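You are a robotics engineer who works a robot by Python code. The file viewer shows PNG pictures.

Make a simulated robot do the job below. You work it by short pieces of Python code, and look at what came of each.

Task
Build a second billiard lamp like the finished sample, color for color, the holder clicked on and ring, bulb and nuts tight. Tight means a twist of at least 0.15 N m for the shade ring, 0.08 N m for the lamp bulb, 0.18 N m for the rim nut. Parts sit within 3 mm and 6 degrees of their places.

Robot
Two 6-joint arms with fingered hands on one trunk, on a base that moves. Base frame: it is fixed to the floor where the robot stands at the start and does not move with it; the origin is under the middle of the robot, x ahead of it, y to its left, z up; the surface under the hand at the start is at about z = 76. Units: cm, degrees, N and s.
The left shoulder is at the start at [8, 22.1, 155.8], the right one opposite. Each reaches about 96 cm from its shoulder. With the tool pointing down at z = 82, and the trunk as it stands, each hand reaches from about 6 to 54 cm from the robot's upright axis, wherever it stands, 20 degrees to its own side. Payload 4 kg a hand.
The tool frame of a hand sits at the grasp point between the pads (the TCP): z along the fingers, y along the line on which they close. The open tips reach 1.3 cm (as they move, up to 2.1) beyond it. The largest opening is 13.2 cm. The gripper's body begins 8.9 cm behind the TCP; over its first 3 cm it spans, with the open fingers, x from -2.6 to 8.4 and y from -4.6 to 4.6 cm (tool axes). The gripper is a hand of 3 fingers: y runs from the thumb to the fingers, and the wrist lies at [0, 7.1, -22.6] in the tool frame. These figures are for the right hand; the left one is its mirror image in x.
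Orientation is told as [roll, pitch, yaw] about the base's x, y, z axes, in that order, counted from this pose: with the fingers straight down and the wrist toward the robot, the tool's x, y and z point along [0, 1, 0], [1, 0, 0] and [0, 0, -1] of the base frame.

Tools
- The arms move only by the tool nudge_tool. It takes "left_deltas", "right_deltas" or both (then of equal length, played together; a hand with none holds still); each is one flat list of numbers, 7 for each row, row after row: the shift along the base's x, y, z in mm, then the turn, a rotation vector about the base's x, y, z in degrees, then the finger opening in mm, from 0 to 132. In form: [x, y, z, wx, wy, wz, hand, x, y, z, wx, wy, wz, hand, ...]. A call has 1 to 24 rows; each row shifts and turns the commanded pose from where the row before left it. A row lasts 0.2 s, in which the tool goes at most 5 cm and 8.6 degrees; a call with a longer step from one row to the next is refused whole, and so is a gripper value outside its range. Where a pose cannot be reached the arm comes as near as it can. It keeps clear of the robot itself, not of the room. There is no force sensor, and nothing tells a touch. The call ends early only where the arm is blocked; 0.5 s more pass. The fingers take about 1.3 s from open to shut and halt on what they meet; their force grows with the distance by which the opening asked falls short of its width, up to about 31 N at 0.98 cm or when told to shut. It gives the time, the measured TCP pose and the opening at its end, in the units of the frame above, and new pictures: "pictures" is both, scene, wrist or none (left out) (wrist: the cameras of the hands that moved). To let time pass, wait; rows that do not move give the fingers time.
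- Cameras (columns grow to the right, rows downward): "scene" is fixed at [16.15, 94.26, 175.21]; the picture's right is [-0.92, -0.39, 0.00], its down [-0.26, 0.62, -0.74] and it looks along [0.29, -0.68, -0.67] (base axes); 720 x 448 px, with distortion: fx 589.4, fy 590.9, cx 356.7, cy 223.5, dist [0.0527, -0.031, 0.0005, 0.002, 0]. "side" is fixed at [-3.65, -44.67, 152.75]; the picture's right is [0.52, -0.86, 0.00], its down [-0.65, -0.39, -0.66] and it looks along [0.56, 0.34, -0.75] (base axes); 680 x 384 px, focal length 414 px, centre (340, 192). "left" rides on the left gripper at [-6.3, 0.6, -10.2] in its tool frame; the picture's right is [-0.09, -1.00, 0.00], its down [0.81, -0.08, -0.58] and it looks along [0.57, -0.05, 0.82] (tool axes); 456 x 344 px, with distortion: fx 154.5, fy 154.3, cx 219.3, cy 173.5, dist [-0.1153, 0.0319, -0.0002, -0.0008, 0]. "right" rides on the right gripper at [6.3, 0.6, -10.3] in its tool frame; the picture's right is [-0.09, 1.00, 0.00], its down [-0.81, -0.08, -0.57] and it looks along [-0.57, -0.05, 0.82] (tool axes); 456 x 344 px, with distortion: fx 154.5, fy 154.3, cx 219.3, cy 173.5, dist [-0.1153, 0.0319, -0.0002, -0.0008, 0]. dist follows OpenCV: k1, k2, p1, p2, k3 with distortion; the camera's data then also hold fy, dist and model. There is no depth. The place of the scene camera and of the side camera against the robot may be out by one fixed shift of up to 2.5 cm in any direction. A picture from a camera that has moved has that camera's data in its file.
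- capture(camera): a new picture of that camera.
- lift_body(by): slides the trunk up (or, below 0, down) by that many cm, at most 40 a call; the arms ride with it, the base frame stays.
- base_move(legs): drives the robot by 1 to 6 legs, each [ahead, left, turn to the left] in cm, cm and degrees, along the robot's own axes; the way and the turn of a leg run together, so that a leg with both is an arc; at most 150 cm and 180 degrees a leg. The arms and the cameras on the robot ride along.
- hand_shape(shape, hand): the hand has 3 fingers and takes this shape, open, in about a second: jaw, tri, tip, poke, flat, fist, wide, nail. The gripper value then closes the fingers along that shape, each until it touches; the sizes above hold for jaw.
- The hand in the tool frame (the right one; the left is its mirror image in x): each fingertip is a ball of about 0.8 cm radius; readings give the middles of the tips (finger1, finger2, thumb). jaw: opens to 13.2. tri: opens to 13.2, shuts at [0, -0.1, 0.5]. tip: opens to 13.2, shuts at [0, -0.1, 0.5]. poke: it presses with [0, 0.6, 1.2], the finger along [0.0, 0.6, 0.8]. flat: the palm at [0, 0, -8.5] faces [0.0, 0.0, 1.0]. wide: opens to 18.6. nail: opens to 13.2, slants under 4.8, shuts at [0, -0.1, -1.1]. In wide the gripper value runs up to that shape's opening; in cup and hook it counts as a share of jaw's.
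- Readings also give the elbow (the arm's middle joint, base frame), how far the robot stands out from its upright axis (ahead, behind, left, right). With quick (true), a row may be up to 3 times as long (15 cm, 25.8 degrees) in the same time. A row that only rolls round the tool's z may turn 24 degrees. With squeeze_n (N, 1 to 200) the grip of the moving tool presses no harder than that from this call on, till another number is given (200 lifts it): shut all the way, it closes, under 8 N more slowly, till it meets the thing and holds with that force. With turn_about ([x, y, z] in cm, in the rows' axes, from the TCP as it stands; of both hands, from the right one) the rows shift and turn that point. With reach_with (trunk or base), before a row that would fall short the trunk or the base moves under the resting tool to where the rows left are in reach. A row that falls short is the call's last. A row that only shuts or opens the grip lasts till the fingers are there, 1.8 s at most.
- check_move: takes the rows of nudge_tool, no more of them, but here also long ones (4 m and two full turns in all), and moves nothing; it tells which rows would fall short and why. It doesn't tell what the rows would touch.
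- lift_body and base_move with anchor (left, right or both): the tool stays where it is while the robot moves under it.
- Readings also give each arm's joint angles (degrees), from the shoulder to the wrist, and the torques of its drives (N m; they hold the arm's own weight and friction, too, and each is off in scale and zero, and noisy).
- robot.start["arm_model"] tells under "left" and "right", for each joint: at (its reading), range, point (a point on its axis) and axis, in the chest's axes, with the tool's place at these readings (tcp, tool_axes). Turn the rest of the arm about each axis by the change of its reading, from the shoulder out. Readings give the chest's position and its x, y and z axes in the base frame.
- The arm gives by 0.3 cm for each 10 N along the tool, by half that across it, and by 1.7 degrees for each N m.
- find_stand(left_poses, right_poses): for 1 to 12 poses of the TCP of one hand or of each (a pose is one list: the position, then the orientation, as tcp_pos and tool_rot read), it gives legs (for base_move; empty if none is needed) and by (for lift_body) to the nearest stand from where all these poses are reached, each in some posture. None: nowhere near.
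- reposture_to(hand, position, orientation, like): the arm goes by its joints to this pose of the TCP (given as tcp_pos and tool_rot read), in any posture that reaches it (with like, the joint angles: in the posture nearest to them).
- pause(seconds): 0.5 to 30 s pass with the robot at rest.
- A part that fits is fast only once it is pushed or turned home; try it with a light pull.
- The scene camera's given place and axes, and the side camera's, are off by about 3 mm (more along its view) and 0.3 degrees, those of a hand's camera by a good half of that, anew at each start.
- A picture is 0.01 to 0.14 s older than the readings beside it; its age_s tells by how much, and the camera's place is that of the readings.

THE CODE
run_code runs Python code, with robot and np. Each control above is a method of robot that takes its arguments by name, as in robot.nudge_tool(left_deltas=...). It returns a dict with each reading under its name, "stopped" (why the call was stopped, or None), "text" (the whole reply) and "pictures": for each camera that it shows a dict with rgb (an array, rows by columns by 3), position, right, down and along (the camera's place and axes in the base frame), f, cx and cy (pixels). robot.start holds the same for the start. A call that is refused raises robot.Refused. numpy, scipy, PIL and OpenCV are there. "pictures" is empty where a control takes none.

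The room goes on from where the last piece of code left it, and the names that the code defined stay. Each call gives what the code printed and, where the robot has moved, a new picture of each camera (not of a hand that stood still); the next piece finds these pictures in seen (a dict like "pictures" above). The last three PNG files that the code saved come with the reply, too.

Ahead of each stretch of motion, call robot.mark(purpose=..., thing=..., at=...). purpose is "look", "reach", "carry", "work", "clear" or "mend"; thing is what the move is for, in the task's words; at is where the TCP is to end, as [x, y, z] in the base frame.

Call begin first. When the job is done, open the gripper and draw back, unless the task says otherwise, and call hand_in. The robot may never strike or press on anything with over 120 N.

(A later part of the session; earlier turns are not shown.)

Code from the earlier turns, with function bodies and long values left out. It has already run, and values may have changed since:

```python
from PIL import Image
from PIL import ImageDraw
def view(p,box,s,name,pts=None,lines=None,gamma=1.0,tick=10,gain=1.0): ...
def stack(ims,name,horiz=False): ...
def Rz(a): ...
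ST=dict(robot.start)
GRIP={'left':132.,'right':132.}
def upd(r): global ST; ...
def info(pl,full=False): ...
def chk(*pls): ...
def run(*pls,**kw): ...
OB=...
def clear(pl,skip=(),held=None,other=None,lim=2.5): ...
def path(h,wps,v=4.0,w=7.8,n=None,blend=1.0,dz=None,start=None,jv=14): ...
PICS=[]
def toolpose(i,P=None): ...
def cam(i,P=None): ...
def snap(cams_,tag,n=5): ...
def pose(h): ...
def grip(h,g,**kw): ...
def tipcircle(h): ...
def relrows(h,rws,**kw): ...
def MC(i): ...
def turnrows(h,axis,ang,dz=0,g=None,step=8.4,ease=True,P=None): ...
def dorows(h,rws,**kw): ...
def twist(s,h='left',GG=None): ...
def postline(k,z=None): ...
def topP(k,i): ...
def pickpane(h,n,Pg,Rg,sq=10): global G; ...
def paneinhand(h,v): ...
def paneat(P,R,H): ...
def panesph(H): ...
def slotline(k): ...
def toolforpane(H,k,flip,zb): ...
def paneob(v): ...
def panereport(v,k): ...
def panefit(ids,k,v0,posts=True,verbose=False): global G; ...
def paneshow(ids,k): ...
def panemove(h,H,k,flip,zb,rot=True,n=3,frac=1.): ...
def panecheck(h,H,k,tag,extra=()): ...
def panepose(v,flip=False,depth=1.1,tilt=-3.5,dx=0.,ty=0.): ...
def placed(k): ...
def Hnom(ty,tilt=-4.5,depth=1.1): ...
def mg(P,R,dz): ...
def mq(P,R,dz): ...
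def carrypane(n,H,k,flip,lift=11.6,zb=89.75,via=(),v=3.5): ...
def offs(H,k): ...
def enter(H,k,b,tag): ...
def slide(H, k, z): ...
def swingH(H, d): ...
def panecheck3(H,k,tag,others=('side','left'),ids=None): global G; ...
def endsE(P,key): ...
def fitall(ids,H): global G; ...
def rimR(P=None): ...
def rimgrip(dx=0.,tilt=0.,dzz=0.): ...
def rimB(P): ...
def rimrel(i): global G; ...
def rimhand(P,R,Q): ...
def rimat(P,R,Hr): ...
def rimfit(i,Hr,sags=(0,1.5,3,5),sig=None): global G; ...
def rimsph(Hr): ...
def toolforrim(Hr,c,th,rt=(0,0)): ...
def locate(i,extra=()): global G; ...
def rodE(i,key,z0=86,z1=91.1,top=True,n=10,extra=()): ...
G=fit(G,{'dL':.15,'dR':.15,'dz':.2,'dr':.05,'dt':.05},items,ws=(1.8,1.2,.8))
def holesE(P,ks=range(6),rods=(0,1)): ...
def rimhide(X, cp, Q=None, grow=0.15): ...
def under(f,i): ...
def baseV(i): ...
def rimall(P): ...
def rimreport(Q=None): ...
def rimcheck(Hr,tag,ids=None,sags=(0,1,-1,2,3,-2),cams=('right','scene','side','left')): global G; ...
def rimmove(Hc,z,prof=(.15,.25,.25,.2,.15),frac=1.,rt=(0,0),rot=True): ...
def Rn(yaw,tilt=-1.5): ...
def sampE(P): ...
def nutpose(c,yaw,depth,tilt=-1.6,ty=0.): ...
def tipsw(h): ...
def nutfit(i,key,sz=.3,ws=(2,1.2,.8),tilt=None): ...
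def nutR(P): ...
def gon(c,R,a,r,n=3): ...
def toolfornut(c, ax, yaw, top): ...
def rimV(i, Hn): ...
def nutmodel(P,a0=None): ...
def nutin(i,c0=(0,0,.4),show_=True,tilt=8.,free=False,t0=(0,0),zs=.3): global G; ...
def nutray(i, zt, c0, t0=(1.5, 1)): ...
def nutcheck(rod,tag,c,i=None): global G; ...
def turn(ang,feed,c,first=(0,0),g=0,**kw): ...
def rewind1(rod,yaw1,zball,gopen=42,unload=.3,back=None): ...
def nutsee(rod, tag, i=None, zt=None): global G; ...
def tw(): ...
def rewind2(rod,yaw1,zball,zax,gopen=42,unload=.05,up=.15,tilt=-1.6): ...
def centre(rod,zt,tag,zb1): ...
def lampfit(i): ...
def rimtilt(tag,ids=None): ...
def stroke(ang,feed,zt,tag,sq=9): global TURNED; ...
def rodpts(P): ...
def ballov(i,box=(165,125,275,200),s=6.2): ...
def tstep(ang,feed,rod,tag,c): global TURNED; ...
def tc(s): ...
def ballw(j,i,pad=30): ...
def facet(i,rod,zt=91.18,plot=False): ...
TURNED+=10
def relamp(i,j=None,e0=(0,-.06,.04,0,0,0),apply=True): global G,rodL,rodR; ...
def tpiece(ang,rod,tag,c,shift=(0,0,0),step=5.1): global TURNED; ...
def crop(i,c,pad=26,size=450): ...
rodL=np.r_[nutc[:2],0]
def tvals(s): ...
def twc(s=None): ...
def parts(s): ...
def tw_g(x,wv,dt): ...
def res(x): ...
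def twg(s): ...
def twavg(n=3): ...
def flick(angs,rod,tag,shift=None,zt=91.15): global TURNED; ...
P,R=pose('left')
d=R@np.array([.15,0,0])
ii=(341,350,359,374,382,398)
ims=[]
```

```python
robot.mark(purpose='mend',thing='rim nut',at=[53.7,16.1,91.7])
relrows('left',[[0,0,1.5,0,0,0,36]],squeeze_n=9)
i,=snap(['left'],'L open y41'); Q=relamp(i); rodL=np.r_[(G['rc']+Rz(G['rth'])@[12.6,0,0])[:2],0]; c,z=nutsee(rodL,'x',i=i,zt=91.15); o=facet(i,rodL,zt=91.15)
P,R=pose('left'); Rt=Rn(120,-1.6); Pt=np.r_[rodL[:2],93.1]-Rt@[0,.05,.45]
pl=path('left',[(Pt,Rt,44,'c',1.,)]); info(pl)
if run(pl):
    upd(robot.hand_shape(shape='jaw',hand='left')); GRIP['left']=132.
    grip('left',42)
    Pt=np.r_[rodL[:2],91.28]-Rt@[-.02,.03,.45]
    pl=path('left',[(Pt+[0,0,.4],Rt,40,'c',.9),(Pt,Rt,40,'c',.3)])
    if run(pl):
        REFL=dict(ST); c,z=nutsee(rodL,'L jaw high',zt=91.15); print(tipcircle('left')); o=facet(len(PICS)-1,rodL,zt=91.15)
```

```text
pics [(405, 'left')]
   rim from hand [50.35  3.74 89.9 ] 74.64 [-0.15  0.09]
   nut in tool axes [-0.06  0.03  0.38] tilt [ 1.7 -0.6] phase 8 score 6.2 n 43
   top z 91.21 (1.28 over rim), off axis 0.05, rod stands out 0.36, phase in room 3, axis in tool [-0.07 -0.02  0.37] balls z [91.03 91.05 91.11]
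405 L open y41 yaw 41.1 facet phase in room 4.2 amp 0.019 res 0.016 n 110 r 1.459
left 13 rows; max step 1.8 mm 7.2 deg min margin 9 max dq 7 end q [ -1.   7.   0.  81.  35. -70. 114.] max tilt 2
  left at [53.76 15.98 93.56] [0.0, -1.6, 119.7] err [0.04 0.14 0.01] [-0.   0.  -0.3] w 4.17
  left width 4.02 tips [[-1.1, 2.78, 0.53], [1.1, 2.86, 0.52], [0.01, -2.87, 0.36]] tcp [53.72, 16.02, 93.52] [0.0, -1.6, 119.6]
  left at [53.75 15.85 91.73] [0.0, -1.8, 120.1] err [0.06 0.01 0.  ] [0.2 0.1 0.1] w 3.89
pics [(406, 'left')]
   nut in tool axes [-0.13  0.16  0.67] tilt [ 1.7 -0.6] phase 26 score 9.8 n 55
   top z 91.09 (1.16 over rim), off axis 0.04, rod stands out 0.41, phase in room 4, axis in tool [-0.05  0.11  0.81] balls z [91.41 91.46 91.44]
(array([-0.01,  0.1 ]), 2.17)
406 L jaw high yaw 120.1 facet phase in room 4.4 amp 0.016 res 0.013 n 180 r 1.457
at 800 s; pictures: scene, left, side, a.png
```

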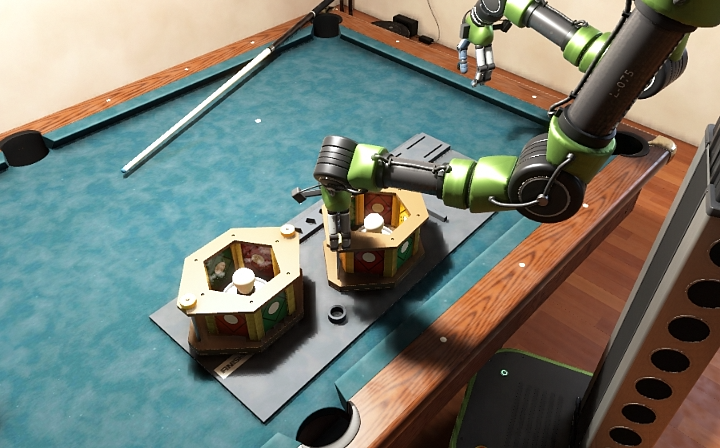

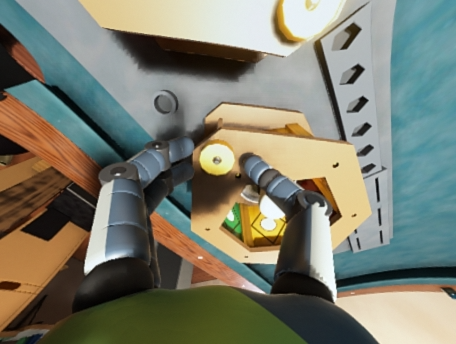

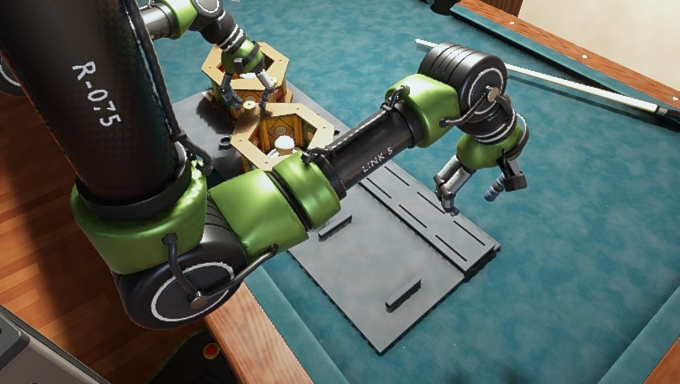

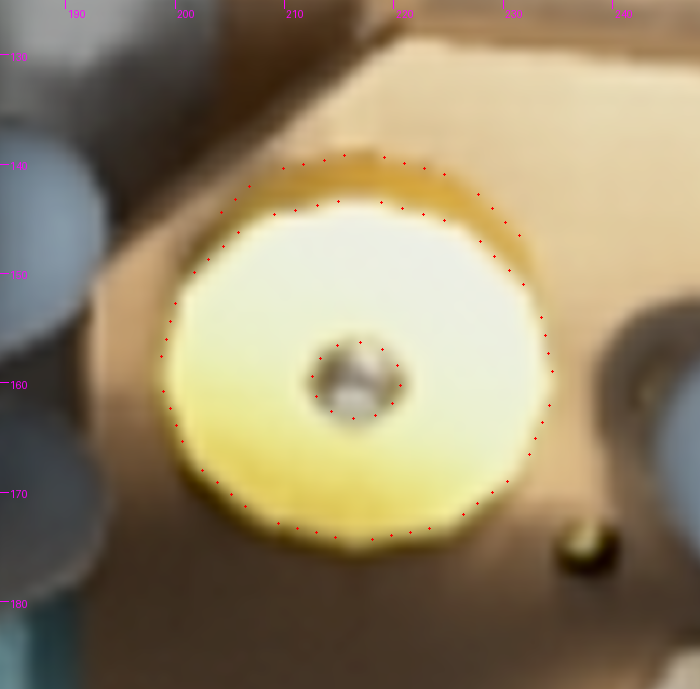

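```python
robot.mark(purpose='work',thing='rim nut',at=[53.7,16.0,91.5])
P_,R_=toolpose(406); d=R_@np.array([-.08,.1,0])
relrows('left',[[d[0]*10,d[1]*10,-2.2,0,0,0,40]])
grip('left',0,squeeze_n=9); print('twist %.2f'%twg(ST)[0],twist(ST)[22:],tipcircle('left'))
c,z=nutsee(rodL,'L jaw 9',zt=91.15); o=facet(len(PICS)-1,rodL,zt=91.15)
```

```text
left width 1.97 tips [[-1.21, 1.9, 0.54], [1.14, 1.77, 0.46], [-0.05, -1.86, 0.46]] tcp [53.84, 15.89, 91.63] [0.0, -1.8, 120.1]
twist -0.05 6  Fx 0.4 Mx -0.08 (array([-0.13,  0.18]), 1.24)
pics [(407, 'left')]
   nut in tool axes [-0.05  0.15  0.45] tilt [ 1.8 -0.1] phase 26 score 6.2 n 35
   top z 91.08 (1.15 over rim), off axis 0.03, rod stands out 0.41, phase in room 4, axis in tool [0.05 0.11 0.61] balls z [91.2  91.28 91.17]
407 L jaw 9 yaw 120.1 facet phase in room 4.5 amp 0.022 res 0.012 n 93 r 1.467
at 802 s; pictures: scene, left, side, a.png
```

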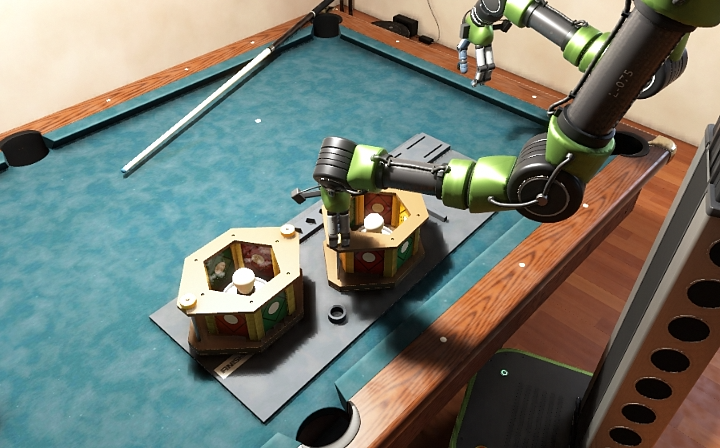

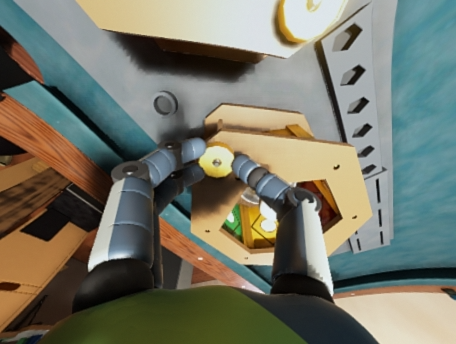

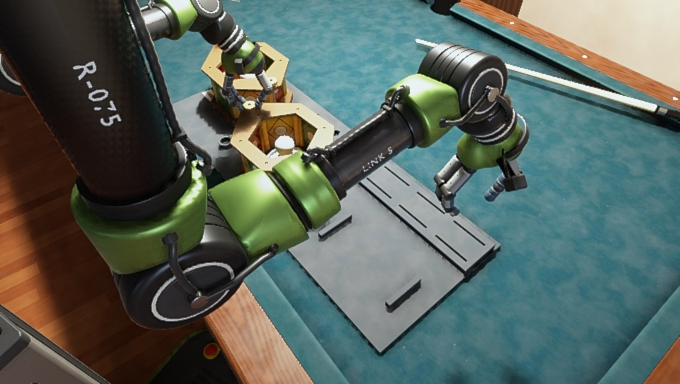

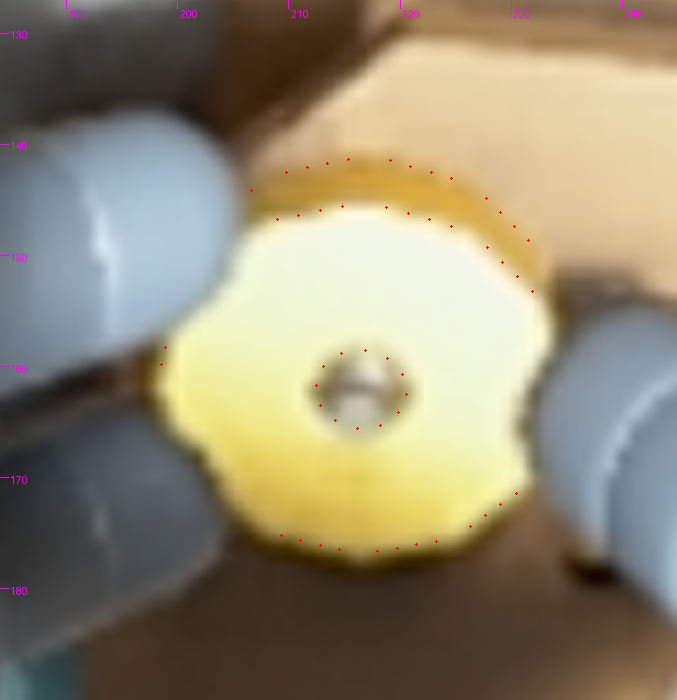

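```python
def tpiece(ang,rod,tag,c,shift=(0,0,0),step=5.1,zt=91.15,**kw):
    global TURNED
    P,R=pose('left'); rws=turnrows('left',P+R@c,-ang,dz=0,g=0,ease=False,step=step)
    for k in range(3): rws[0][k]+=shift[k]*10
    ok=dorows('left',rws,**kw); TURNED+=ang
    print(ok,ST['left_tcp_pos'],ST['left_tool_rot'],ST['left_width'],'twist %.2f'%twg(ST)[0],twist(ST)[22:],tipcircle('left'),ST['left_fingertips'])
    cc,z=nutsee(rod,tag,zt=zt); ims.append(Image.open('a.png').copy()); o=facet(len(PICS)-1,rod,zt=zt); return ok
ims=[]; cS=np.array([-.03,.13,0.])
grip('left',0,squeeze_n=16); print(tipcircle('left'))
for k in range(3):
    ok=tpiece(7,rodL,'nutL g%d'%k,cS,step=3.6)
    if not ok or twg(ST)[0]>.3 or tipcircle('left')[1]<1.08: break
stack([im.resize((450,450)) for im in ims],'a.png',True)
```

```text
left width 1.96 tips [[-1.13, 1.77, 0.44], [1.14, 1.77, 0.46], [-0.05, -1.86, 0.46]] tcp [53.84, 15.89, 91.61] [0.0, -1.8, 120.1]
(array([0.01, 0.13]), 1.19)
True [53.67, 15.92, 91.68] [0.0, -1.5, 113.7] 1.99 twist 0.22   Fx 0.8 Mx -0.15 (array([0.05, 0.19]), 1.17) [[-1.13, 1.77, 0.44], [1.26, 1.74, 0.52], [0.01, -1.78, 0.36]]
pics [(408, 'left')]
   nut in tool axes [-0.04  0.17  0.46] tilt [1.9 0.4] phase 25 score 6.1 n 36
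   top z 91.12 (1.20 over rim), off axis 0.05, rod stands out 0.40, phase in room 29, axis in tool [-0.    0.12  0.52] balls z [91.25 91.17 91.23]
408 nutL g0 yaw 113.7 facet phase in room 3.4 amp 0.022 res 0.011 n 86 r 1.471
True [53.63, 15.9, 91.5] [0.0, -1.6, 106.6] 2.0 twist 0.30   Fx -1.1 Mx -0.38 (array([-0.02,  0.21]), 1.19) [[-1.23, 1.79, 0.64], [1.26, 1.74, 0.52], [0.01, -1.78, 0.36]]
pics [(409, 'left')]
   nut in tool axes [-0.18  0.2   0.4 ] tilt [ 1.9 -0.1] phase 4 score 6.4 n 38
   top z 91.09 (1.16 over rim), off axis 0.11, rod stands out 0.45, phase in room 12, axis in tool [-0.08  0.09  0.57] balls z [91.06 91.18 91.25]
409 nutL g1 yaw 106.6 facet phase in room 4.8 amp 0.014 res 0.015 n 88 r 1.467
True [53.4, 15.72, 91.59] [-0.1, -1.6, 99.7] 2.01 twist 0.18   Fx -4.5 Mx -0.64 (array([-0.21,  0.19]), 1.19) [[-1.25, 1.89, 0.53], [1.15, 1.64, 0.49], [0.01, -1.78, 0.36]]
pics [(410, 'left')]
   nut in tool axes [-0.29  0.24  0.45] tilt [ 1.8 -0.5] phase 5 score 6.1 n 36
   top z 91.11 (1.18 over rim), off axis 0.07, rod stands out 0.35, phase in room 4, axis in tool [-0.25  0.17  0.52] balls z [91.15 91.18 91.22]
410 nutL g2 yaw 99.7 facet phase in room 4.7 amp 0.024 res 0.008 n 89 r 1.445
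at 806 s; pictures: scene, left, side, a.png
```

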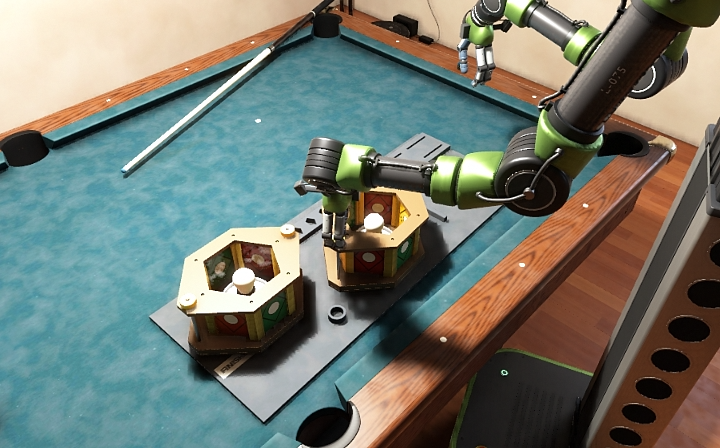

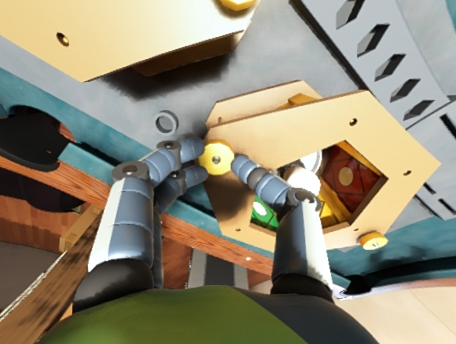

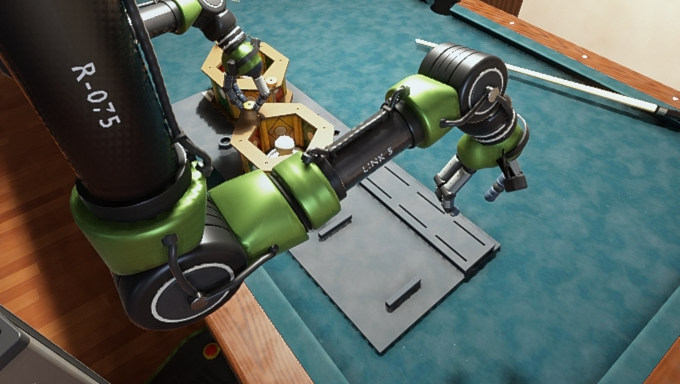

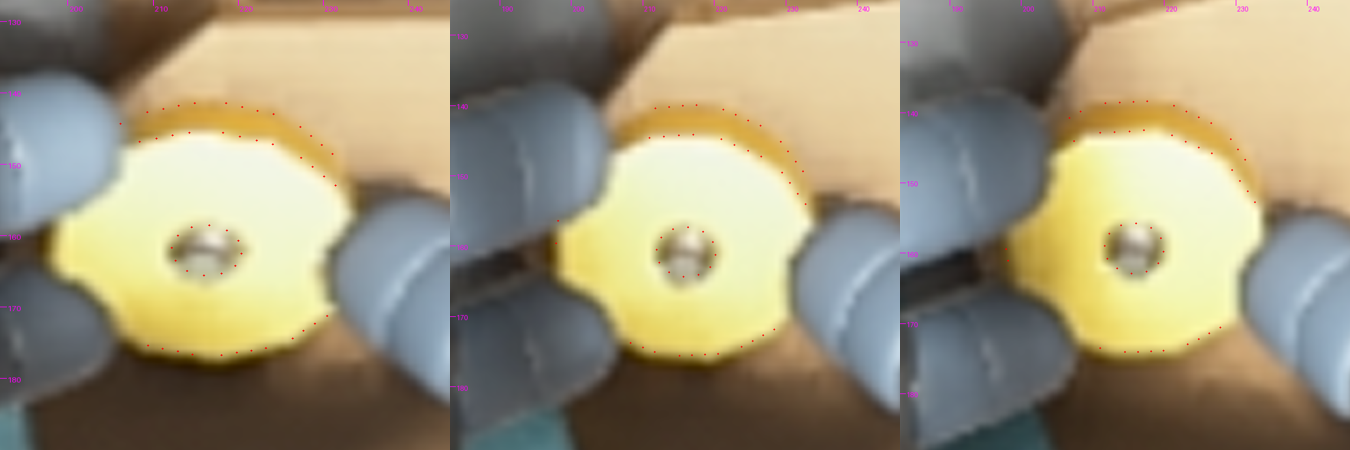

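```python
twavg(4)
for i in (407,408,409,410): s=PICS[i]['st']; print(i,'%.2f +-%.2f'%twg(s),tvals(s),s['left_joint torques'][4:],s['left_tool_rot'])
```

```text
twist [0.18 0.17 0.19 0.06 0.14] mean 0.15 raw 0.19 Fx -4.4 Mx -0.66 [[-1.25, 1.89, 0.53], [1.15, 1.64, 0.49], [0.01, -1.78, 0.36]]
407 -0.05 +-0.05 (-0.06, 0.4, -0.08) [0.32, 0.19, 0.11] [0.0, -1.8, 120.1]
408 0.22 +-0.05 (0.19, 0.8, -0.15) [0.27, -0.1, -0.05] [0.0, -1.5, 113.7]
409 0.30 +-0.05 (0.28, -1.1, -0.38) [-0.07, 0.17, -0.29] [0.0, -1.6, 106.6]
410 0.18 +-0.05 (0.22, -4.5, -0.64) [-0.39, 0.94, -0.55] [-0.1, -1.6, 99.7]
at 808 s; pictures: scene, side
```

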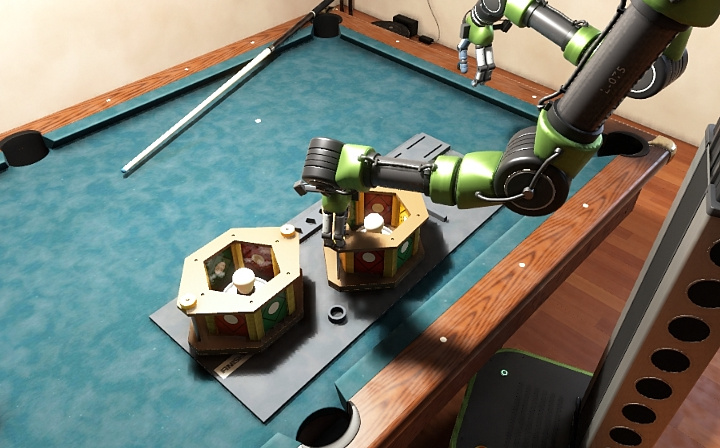

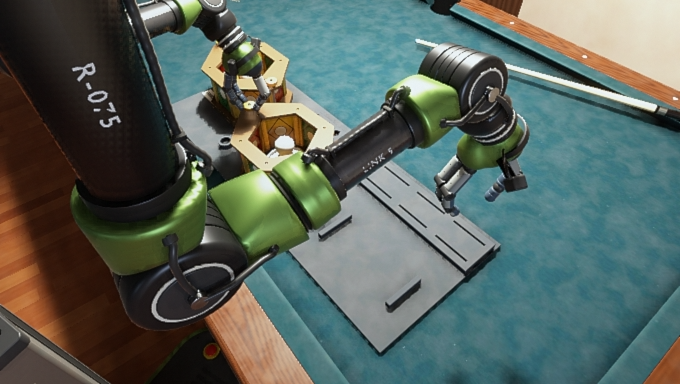

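```python
robot.mark(purpose='clear',thing='rim nut',at=[53.6,16.0,94.0])
relrows('left',[[0,0,.5,0,0,0,40]])
i,=snap(['left'],'L released'); Q=relamp(i); rodL=np.r_[(G['rc']+Rz(G['rth'])@[12.6,0,0])[:2],0]; c,z=nutsee(rodL,'x',i=i,zt=91.15); o=facet(i,rodL,zt=91.15)
rodR=np.r_[(G['rc']+Rz(G['rth'])@[-12.6,0,0])[:2],0]; print(rodR)
P,R=pose('left'); Rt=Rn(128,-1.6); Pt=np.r_[rodR[:2],91.3]-Rt@[-.02,.05,.45]
pl=path('left',[(P+[0,0,2.4],R,42,'c',1.5),(Pt+[0,0,2.6],Rt,42,'c',3.6,[0,0,.8]),(Pt+[0,0,1.2],Rt,42,'c',1.)]); info(pl); chk(pl)
OB.pop('nutR',None); clear(pl,lim=3)
```

```text
pics [(411, 'left')]
   rim from hand [50.32  3.83 89.85] 74.55 [-0.05 -0.06]
   nut in tool axes [-0.06  0.04  0.45] tilt [ 1.2 -0.5] phase 4 score 9.2 n 54
   top z 91.11 (1.18 over rim), off axis 0.04, rod stands out 0.40, phase in room 5, axis in tool [ 0.02 -0.01  0.59] balls z [91.31 91.33 91.24]
411 L released yaw 99.2 facet phase in room 5.2 amp 0.016 res 0.013 n 180 r 1.453
[46.96166124 -8.31191216  0.        ]
left 13 rows; max step 32.9 mm 3.7 deg min margin 13 max dq 9 end q [-36.   9.   0.  78.  13. -50. 159.] max tilt 2
every row is in reach
left fingertips at the last pose, as now bent (base frame): [[46.3, -5.5, 92.4], [44.4, -6.9, 92.4], [48.8, -10.7, 92.3]]
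  clear left {'rodL': (1.8, 'finger', 0), 's1': (1.4, 'finger', 0), 's1pin': (0.9, 'finger', 0), 'w1': (2.2, 'finger', 0), 'w0': (1.5, 'finger', 0), 'rim2': (0.4, 'finger', 0), 'rodR': (1.9, 'finger', 13), 's4pin': (2.2, 'finger', 13), 's4': (2.7, 'finger', 13), 'w3': (2.9, 'finger', 13)}
at 809 s; pictures: scene, left, side, a.png
```

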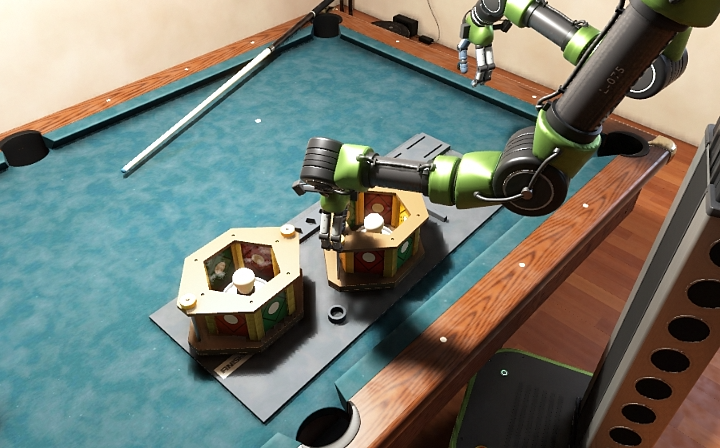

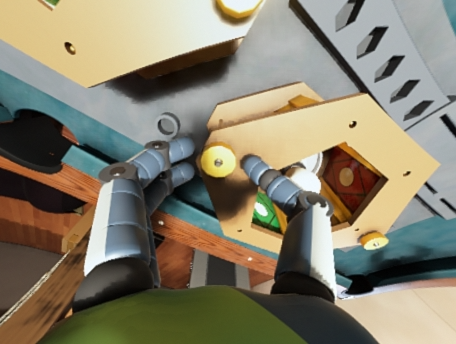

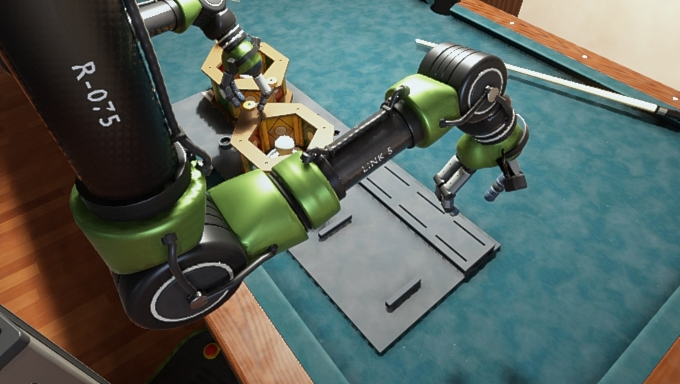

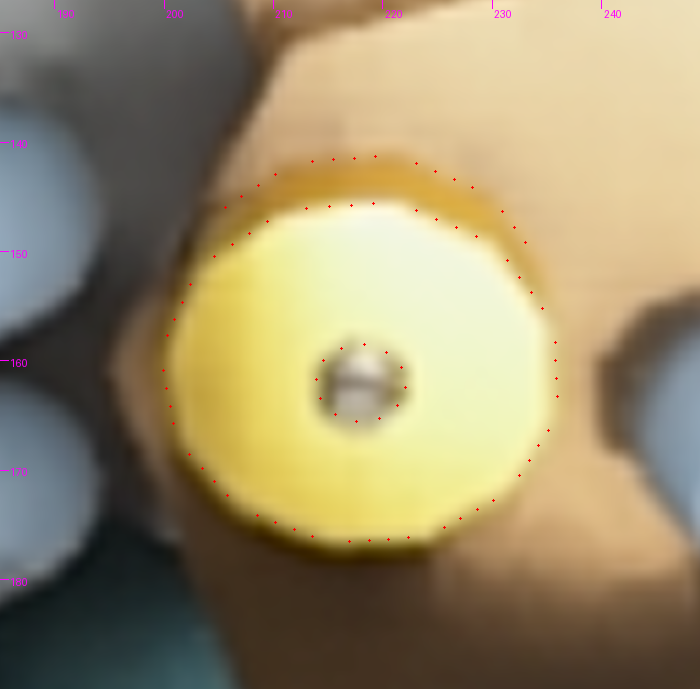

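```python
OB['nutL']=('c',np.r_[rodL[:2],89.93],91.2,1.5); OB['nutR']=('c',np.r_[rodR[:2],89.93],91.25,1.5)
pl=path('left',[(P+[0,0,3.2],R,42,'c',1.5),(Pt+[0,0,3.2],Rt,42,'c',3.6,[0,0,.5]),(Pt+[0,0,1.1],Rt,42,'c',1.)]); info(pl)
for k in list(range(6))+list(range(len(pl['P'])-6,len(pl['P']))): print(pl['P'][k].round(2))
clear(pl,lim=2)
robot.mark(purpose='reach',thing='rim nut',at=[float(x) for x in Pt.round(1)])
if run(pl):
    REFL=dict(ST); i,=snap(['left'],'R hover'); Q=relamp(i); rodR=np.r_[(G['rc']+Rz(G['rth'])@[-12.6,0,0])[:2],0]
    c,z=nutsee(rodR,'x',i=i,zt=91.2); o=facet(i,rodR,zt=91.2); print(tipcircle('left'))
```

```text
left 14 rows; max step 33.8 mm 3.8 deg min margin 13 max dq 9 end q [-36.   9.   0.  78.  13. -50. 159.] max tilt 2
[53.7  15.97 91.71]
[53.7  15.97 92.07]
[53.7  15.97 93.11]
[53.57 15.51 94.35]
[53.03 13.53 95.04]
[52.15 10.36 95.26]
[48.56 -2.65 95.28]
[47.68 -5.84 95.1 ]
[47.12 -7.87 94.61]
[46.98 -8.37 93.79]
[46.98 -8.37 93.09]
[46.98 -8.37 92.85]
  clear left {'rodL': (1.8, 'finger', 0), 's1': (1.4, 'finger', 0), 's1pin': (0.9, 'finger', 0), 'w0': (1.5, 'finger', 0), 'rim2': (0.4, 'finger', 0), 'nutL': (0.5, 'finger', 0), 'nutR': (1.0, 'finger', 14), 'rodR': (1.8, 'finger', 14)}
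  left at [46.87 -8.41 92.85] [0.1, -1.8, 127.7] err [-0.11 -0.04  0.  ] [ 0.1  0.2 -0.3] w 4.27
pics [(412, 'left')]
   rim from hand [50.29  3.81 89.96] 74.40 [0.04 0.04]
   nut in tool axes [-0.24  0.06  1.62] tilt [1.8 0.3] phase 11 score 10.8 n 65
   top z 90.95 (1.02 over rim), off axis 0.01, rod stands out 0.33, phase in room 27, axis in tool [-0.1   0.06  1.89] balls z [92.44 92.4  92.44]
412 R hover yaw 127.7 facet phase in room 26.6 amp 0.019 res 0.021 n 175 r 1.462
(array([0.04, 0.04]), 2.3)
at 813 s; pictures: scene, left, side, a.png
```

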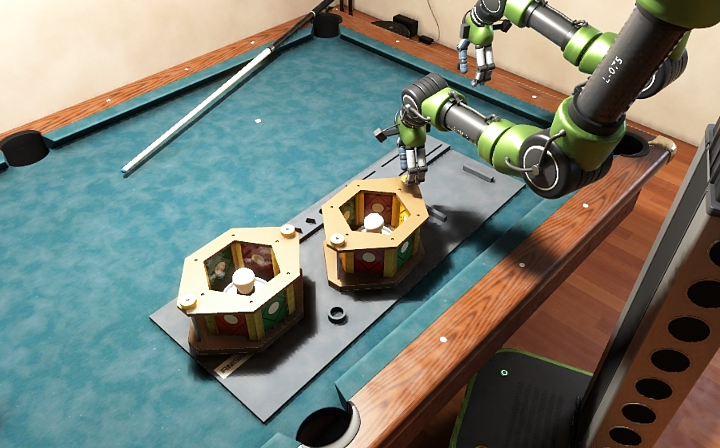

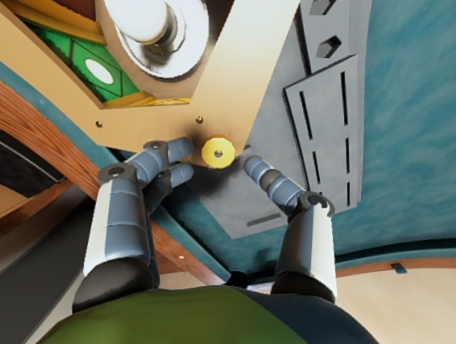

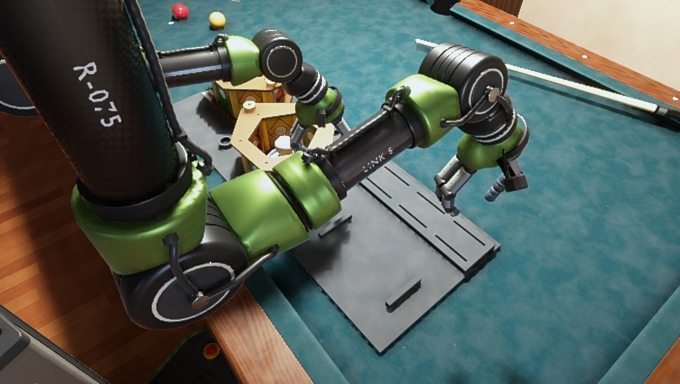

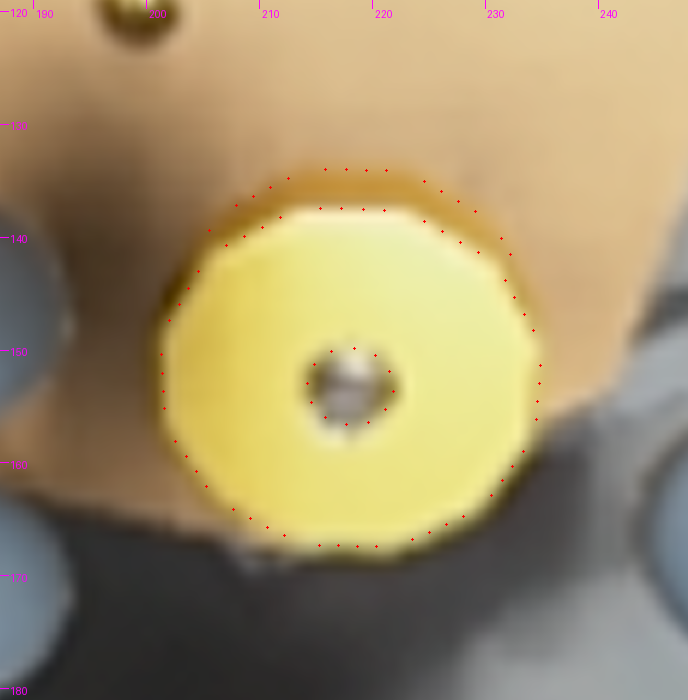

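```python
P_,R_=toolpose(412); nutc=P_+R_@np.array([-.24,.06,1.62]); print(nutc.round(2),rodR); rodR=np.r_[nutc[:2],0]
Rt=Rn(128,-1.6); Pt=np.r_[rodR[:2],91.24]-Rt@[0,.08,.45]
pl=path('left',[(Pt+[0,0,.3],Rt,41,'c',.7),(Pt,Rt,40,'c',.3)])
if run(pl):
    c,z=nutsee(rodR,'R down',zt=91.2); print(tipcircle('left'),'twist %.2f'%twg(ST)[0]); o=facet(len(PICS)-1,rodR,zt=91.2)
```

```text
[47.02 -8.24 91.22] [46.90221114 -8.32496782  0.        ]
  left at [47.12 -8.19 91.6 ] [-0.4, -1.6, 128.3] err [ 0.05  0.13 -0.09] [ 0.2 -0.3  0.3] w 4.02
pics [(413, 'left')]
   nut in tool axes [-0.02  0.07  0.4 ] tilt [1.4 0.3] phase 7 score 8.6 n 54
   top z 91.19 (1.26 over rim), off axis 0.01, rod stands out 0.37, phase in room 1, axis in tool [0.05 0.07 0.52] balls z [91.29 91.29 91.3 ]
(array([0.09, 0.09]), 2.18) twist -0.03
413 R down yaw 128.3 facet phase in room 27.8 amp 0.016 res 0.014 n 174 r 1.460
at 814 s; pictures: scene, left, side, a.png
```

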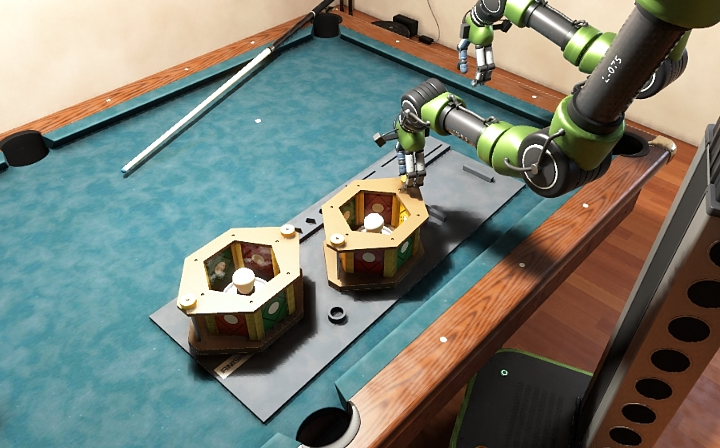

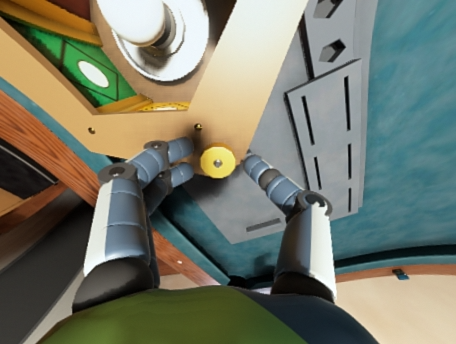

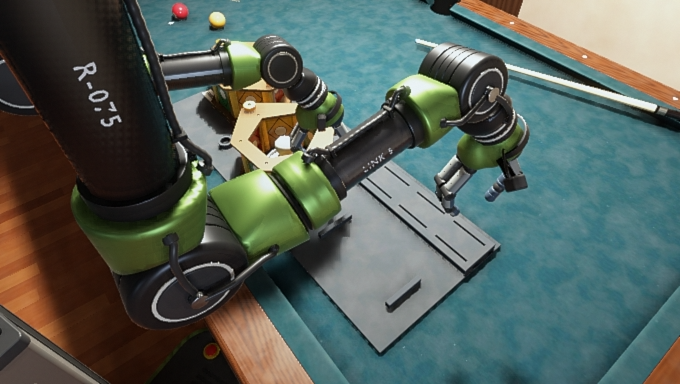

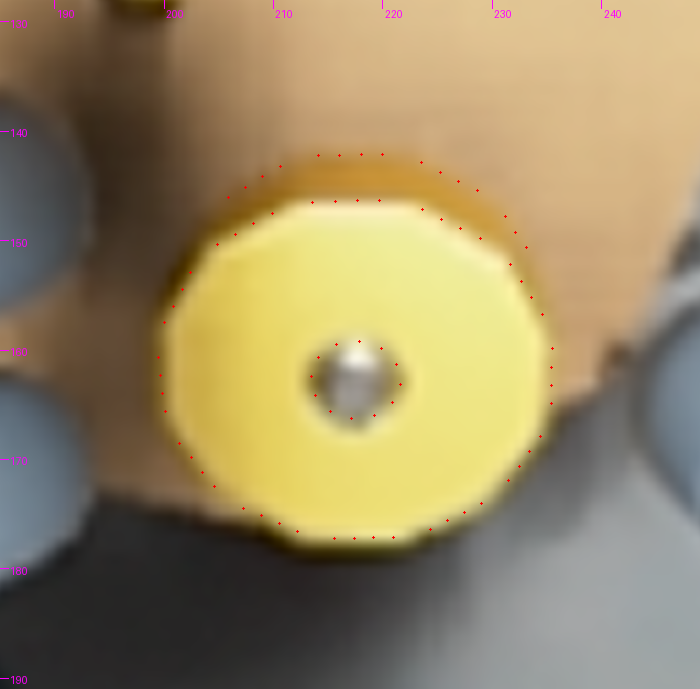

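```python
robot.mark(purpose='work',thing='rim nut',at=[float(rodR[0].round(1)),float(rodR[1].round(1)),91.6])
TURNED=0; grip('left',0,squeeze_n=16); print(tipcircle('left'),'twist %.2f'%twg(ST)[0])
c,z=nutsee(rodR,'R grip',zt=91.2); o=facet(len(PICS)-1,rodR,zt=91.2); ims=[]
cS=np.array([0.,c[1],0.])
for k in range(3):
    ok=tpiece(20,rodR,'nutR a%d'%k,cS,step=6.7,zt=91.2)
    if not ok or twg(ST)[0]>.2 or tipcircle('left')[1]<1.1: break
stack([im.resize((450,450)) for im in ims],'a.png',True)
```

```text
left width 2.3 tips [[-1.21, 1.8, 0.51], [1.14, 1.86, 0.5], [0.01, -1.89, 0.31]] tcp [47.21, -8.4, 91.57] [-0.4, -1.6, 128.3]
(array([0.01, 0.16]), 1.25) twist 0.11
pics [(414, 'left')]
   nut in tool axes [0.01 0.19 0.41] tilt [1.8 0.8] phase 11 score 6.5 n 39
   top z 91.17 (1.24 over rim), off axis 0.00, rod stands out 0.35, phase in room 27, axis in tool [0.07 0.19 0.5 ] balls z [91.21 91.21 91.3 ]
414 R grip yaw 128.3 facet phase in room 27.4 amp 0.012 res 0.019 n 91 r 1.474
True [47.04, -8.36, 91.49] [-0.4, -1.4, 108.6] 2.27 twist 0.20   Fx 0.5 Mx -0.39 (array([-0.02,  0.21]), 1.19) [[-1.21, 1.8, 0.51], [1.15, 1.82, 0.39], [-0.05, -1.78, 0.24]]
pics [(415, 'left')]
   nut in tool axes [-0.05  0.2   0.36] tilt [ 1.6 -0. ] phase 3 score 4.7 n 39
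   top z 91.19 (1.26 over rim), off axis 0.02, rod stands out 0.28, phase in room 16, axis in tool [-0.01  0.18  0.44] balls z [91.17 91.28 91.34]
415 nutR a0 yaw 108.6 facet phase in room 13.7 amp 0.023 res 0.039 n 83 r 1.454
True [47.06, -8.44, 91.54] [-0.3, -1.5, 88.6] 2.27 twist 0.27   Fx -0.9 Mx -0.32 (array([-0.02,  0.21]), 1.19) [[-1.21, 1.8, 0.51], [1.15, 1.82, 0.39], [-0.05, -1.78, 0.24]]
pics [(416, 'left')]
   nut in tool axes [-0.11  0.23  0.31] tilt [ 1.9 -0.6] phase 3 score 5.7 n 37
   top z 91.12 (1.20 over rim), off axis 0.00, rod stands out 0.38, phase in room 25, axis in tool [0.01 0.22 0.5 ] balls z [91.17 91.28 91.33]
416 nutR a1 yaw 88.6 facet phase in room 26.4 amp 0.015 res 0.019 n 71 r 1.457
at 818 s; pictures: scene, left, side, a.png
```

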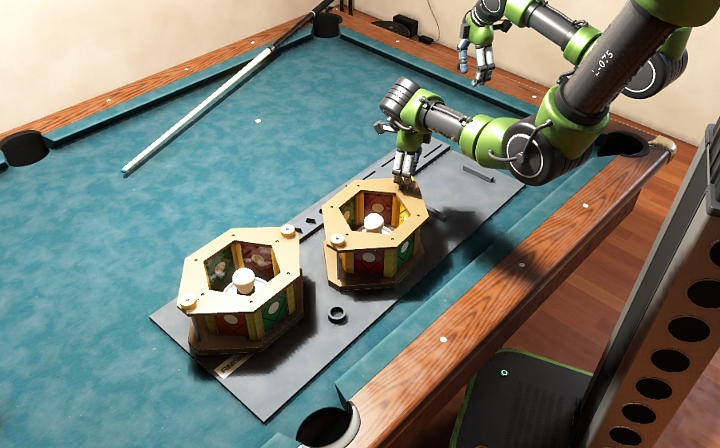

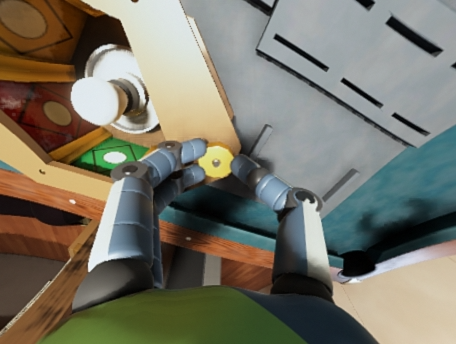

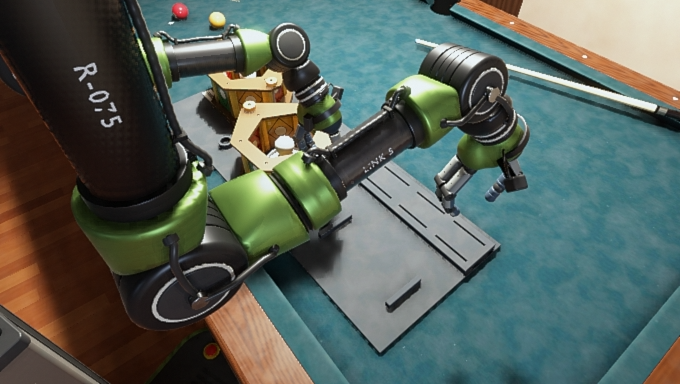

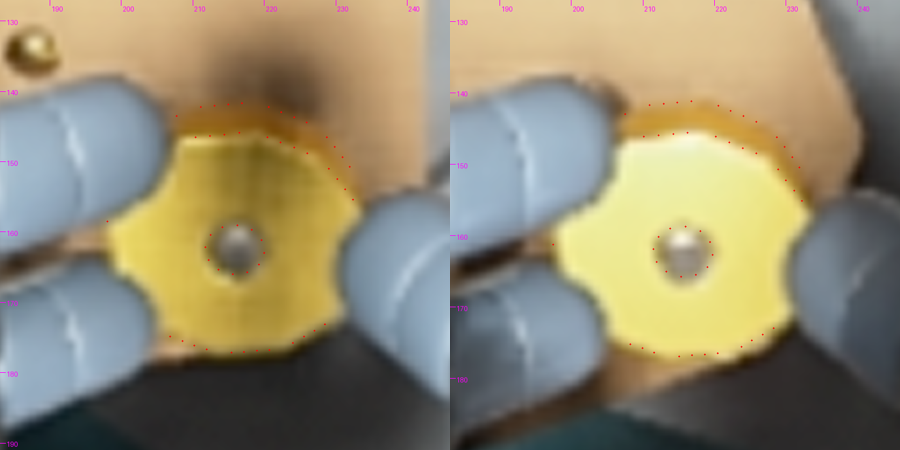

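```python
ims=[]; cS=np.array([-.04,.21,0.])
ok=tpiece(20,rodR,'nutR a2',cS,step=6.7,zt=91.18); twavg(2)
```

```text
True [46.86, -8.36, 91.5] [-0.2, -1.5, 68.7] 2.28 twist 0.23   Fx -0.8 Mx -0.47 (array([-0.02,  0.21]), 1.19) [[-1.21, 1.8, 0.51], [1.15, 1.82, 0.39], [-0.05, -1.78, 0.24]]
pics [(417, 'left')]
   nut in tool axes [-0.14  0.27  0.37] tilt [ 1.9 -0.2] phase 27 score 5.5 n 33
   top z 91.16 (1.23 over rim), off axis 0.03, rod stands out 0.38, phase in room 11, axis in tool [-0.06  0.23  0.5 ] balls z [91.19 91.31 91.36]
417 nutR a2 yaw 68.7 facet phase in room 9.9 amp 0.018 res 0.014 n 90 r 1.466
   twist [0.23 0.19 0.21] mean 0.21 raw 0.21 Fx -0.9 Mx -0.52 [[-1.21, 1.8, 0.51], [1.15, 1.82, 0.39], [-0.05, -1.78, 0.24]]
at 820 s; pictures: scene, left, side, a.png
```

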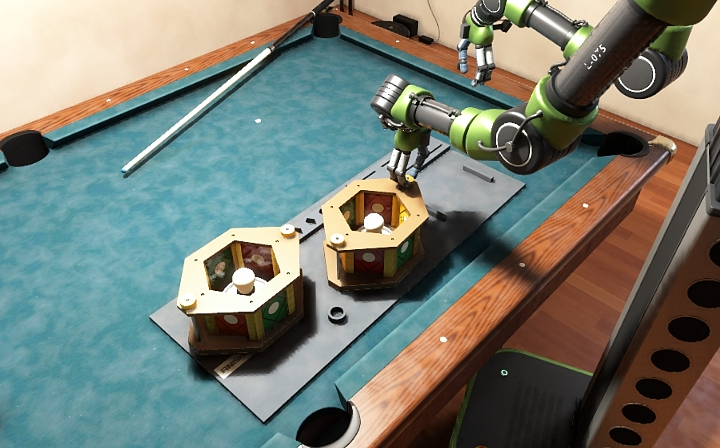

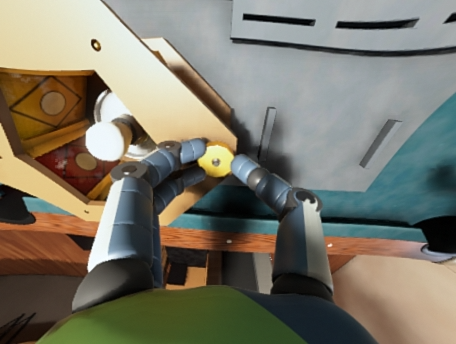

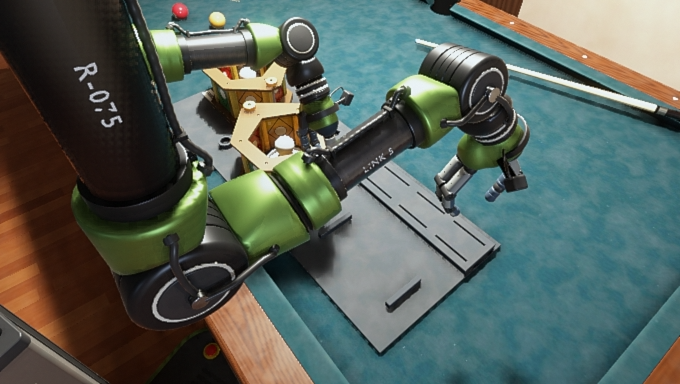

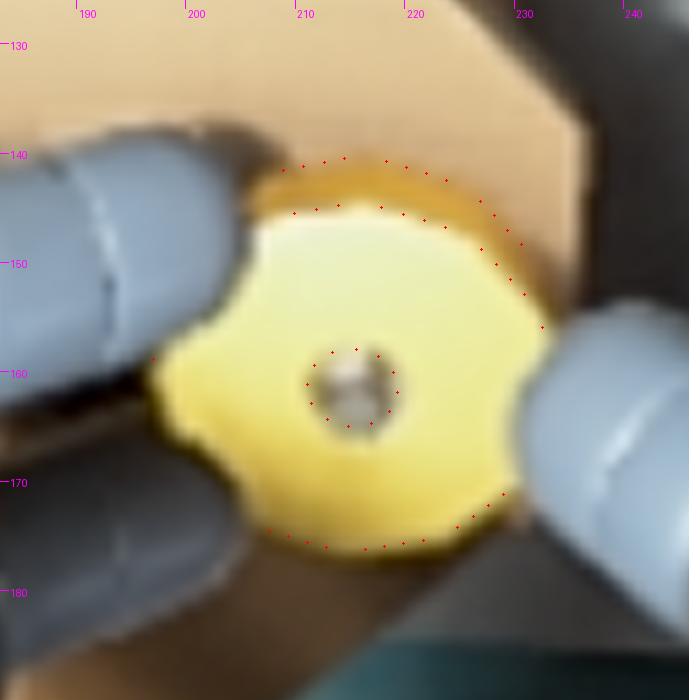

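```python
ims=[]; cS=np.array([-.06,.23,0.])
for k in range(2):
    ok=tpiece(20,rodR,'nutR b%d'%k,cS,step=6.7,zt=91.17)
    if not ok or twg(ST)[0]>.32 or tipcircle('left')[1]<1.1: break
twavg(2)
stack([im.resize((450,450)) for im in ims],'a.png',True)
```

```text
True [46.84, -8.32, 91.58] [-0.2, -1.5, 48.8] 2.33 twist 0.22   Fx -0.1 Mx -0.59 (array([-0.16,  0.2 ]), 1.18) [[-1.2, 1.89, 0.43], [1.19, 1.66, 0.39], [-0.05, -1.78, 0.24]]
pics [(418, 'left')]
   nut in tool axes [-0.14  0.24  0.43] tilt [2. 0.] phase 25 score 4.1 n 34
   top z 91.17 (1.24 over rim), off axis 0.02, rod stands out -0.04, phase in room 24, axis in tool [-0.11  0.25  0.48] balls z [91.26 91.29 91.36]
418 nutR b0 yaw 48.8 facet phase in room 24.4 amp 0.021 res 0.031 n 87 r 1.481
True [46.72, -7.93, 91.51] [-0.1, -1.2, 28.6] 2.28 twist 0.11   Fx -4.8 Mx -0.27 (array([-0.35,  0.14]), 1.14) [[-1.2, 1.89, 0.43], [1.16, 1.36, 0.31], [-0.05, -1.78, 0.24]]
pics [(419, 'left')]
   nut in tool axes [-0.46  0.18  0.37] tilt [ 1.9 -1.3] phase 11 score 2.9 n 31
   top z 91.15 (1.22 over rim), off axis 0.00, rod stands out 0.17, phase in room 17, axis in tool [-0.41  0.18  0.46] balls z [91.21 91.32 91.33]
419 nutR b1 yaw 28.6 facet phase in room 18.6 amp 0.022 res 0.027 n 80 r 1.442
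   twist [ 0.11 -0.    0.03] mean 0.04 raw 0.05 Fx -5.2 Mx -0.15 [[-1.19, 1.97, 0.54], [1.22, 1.37, 0.37], [-0.05, -1.78, 0.24]]
at 823 s; pictures: scene, left, side, a.png
```

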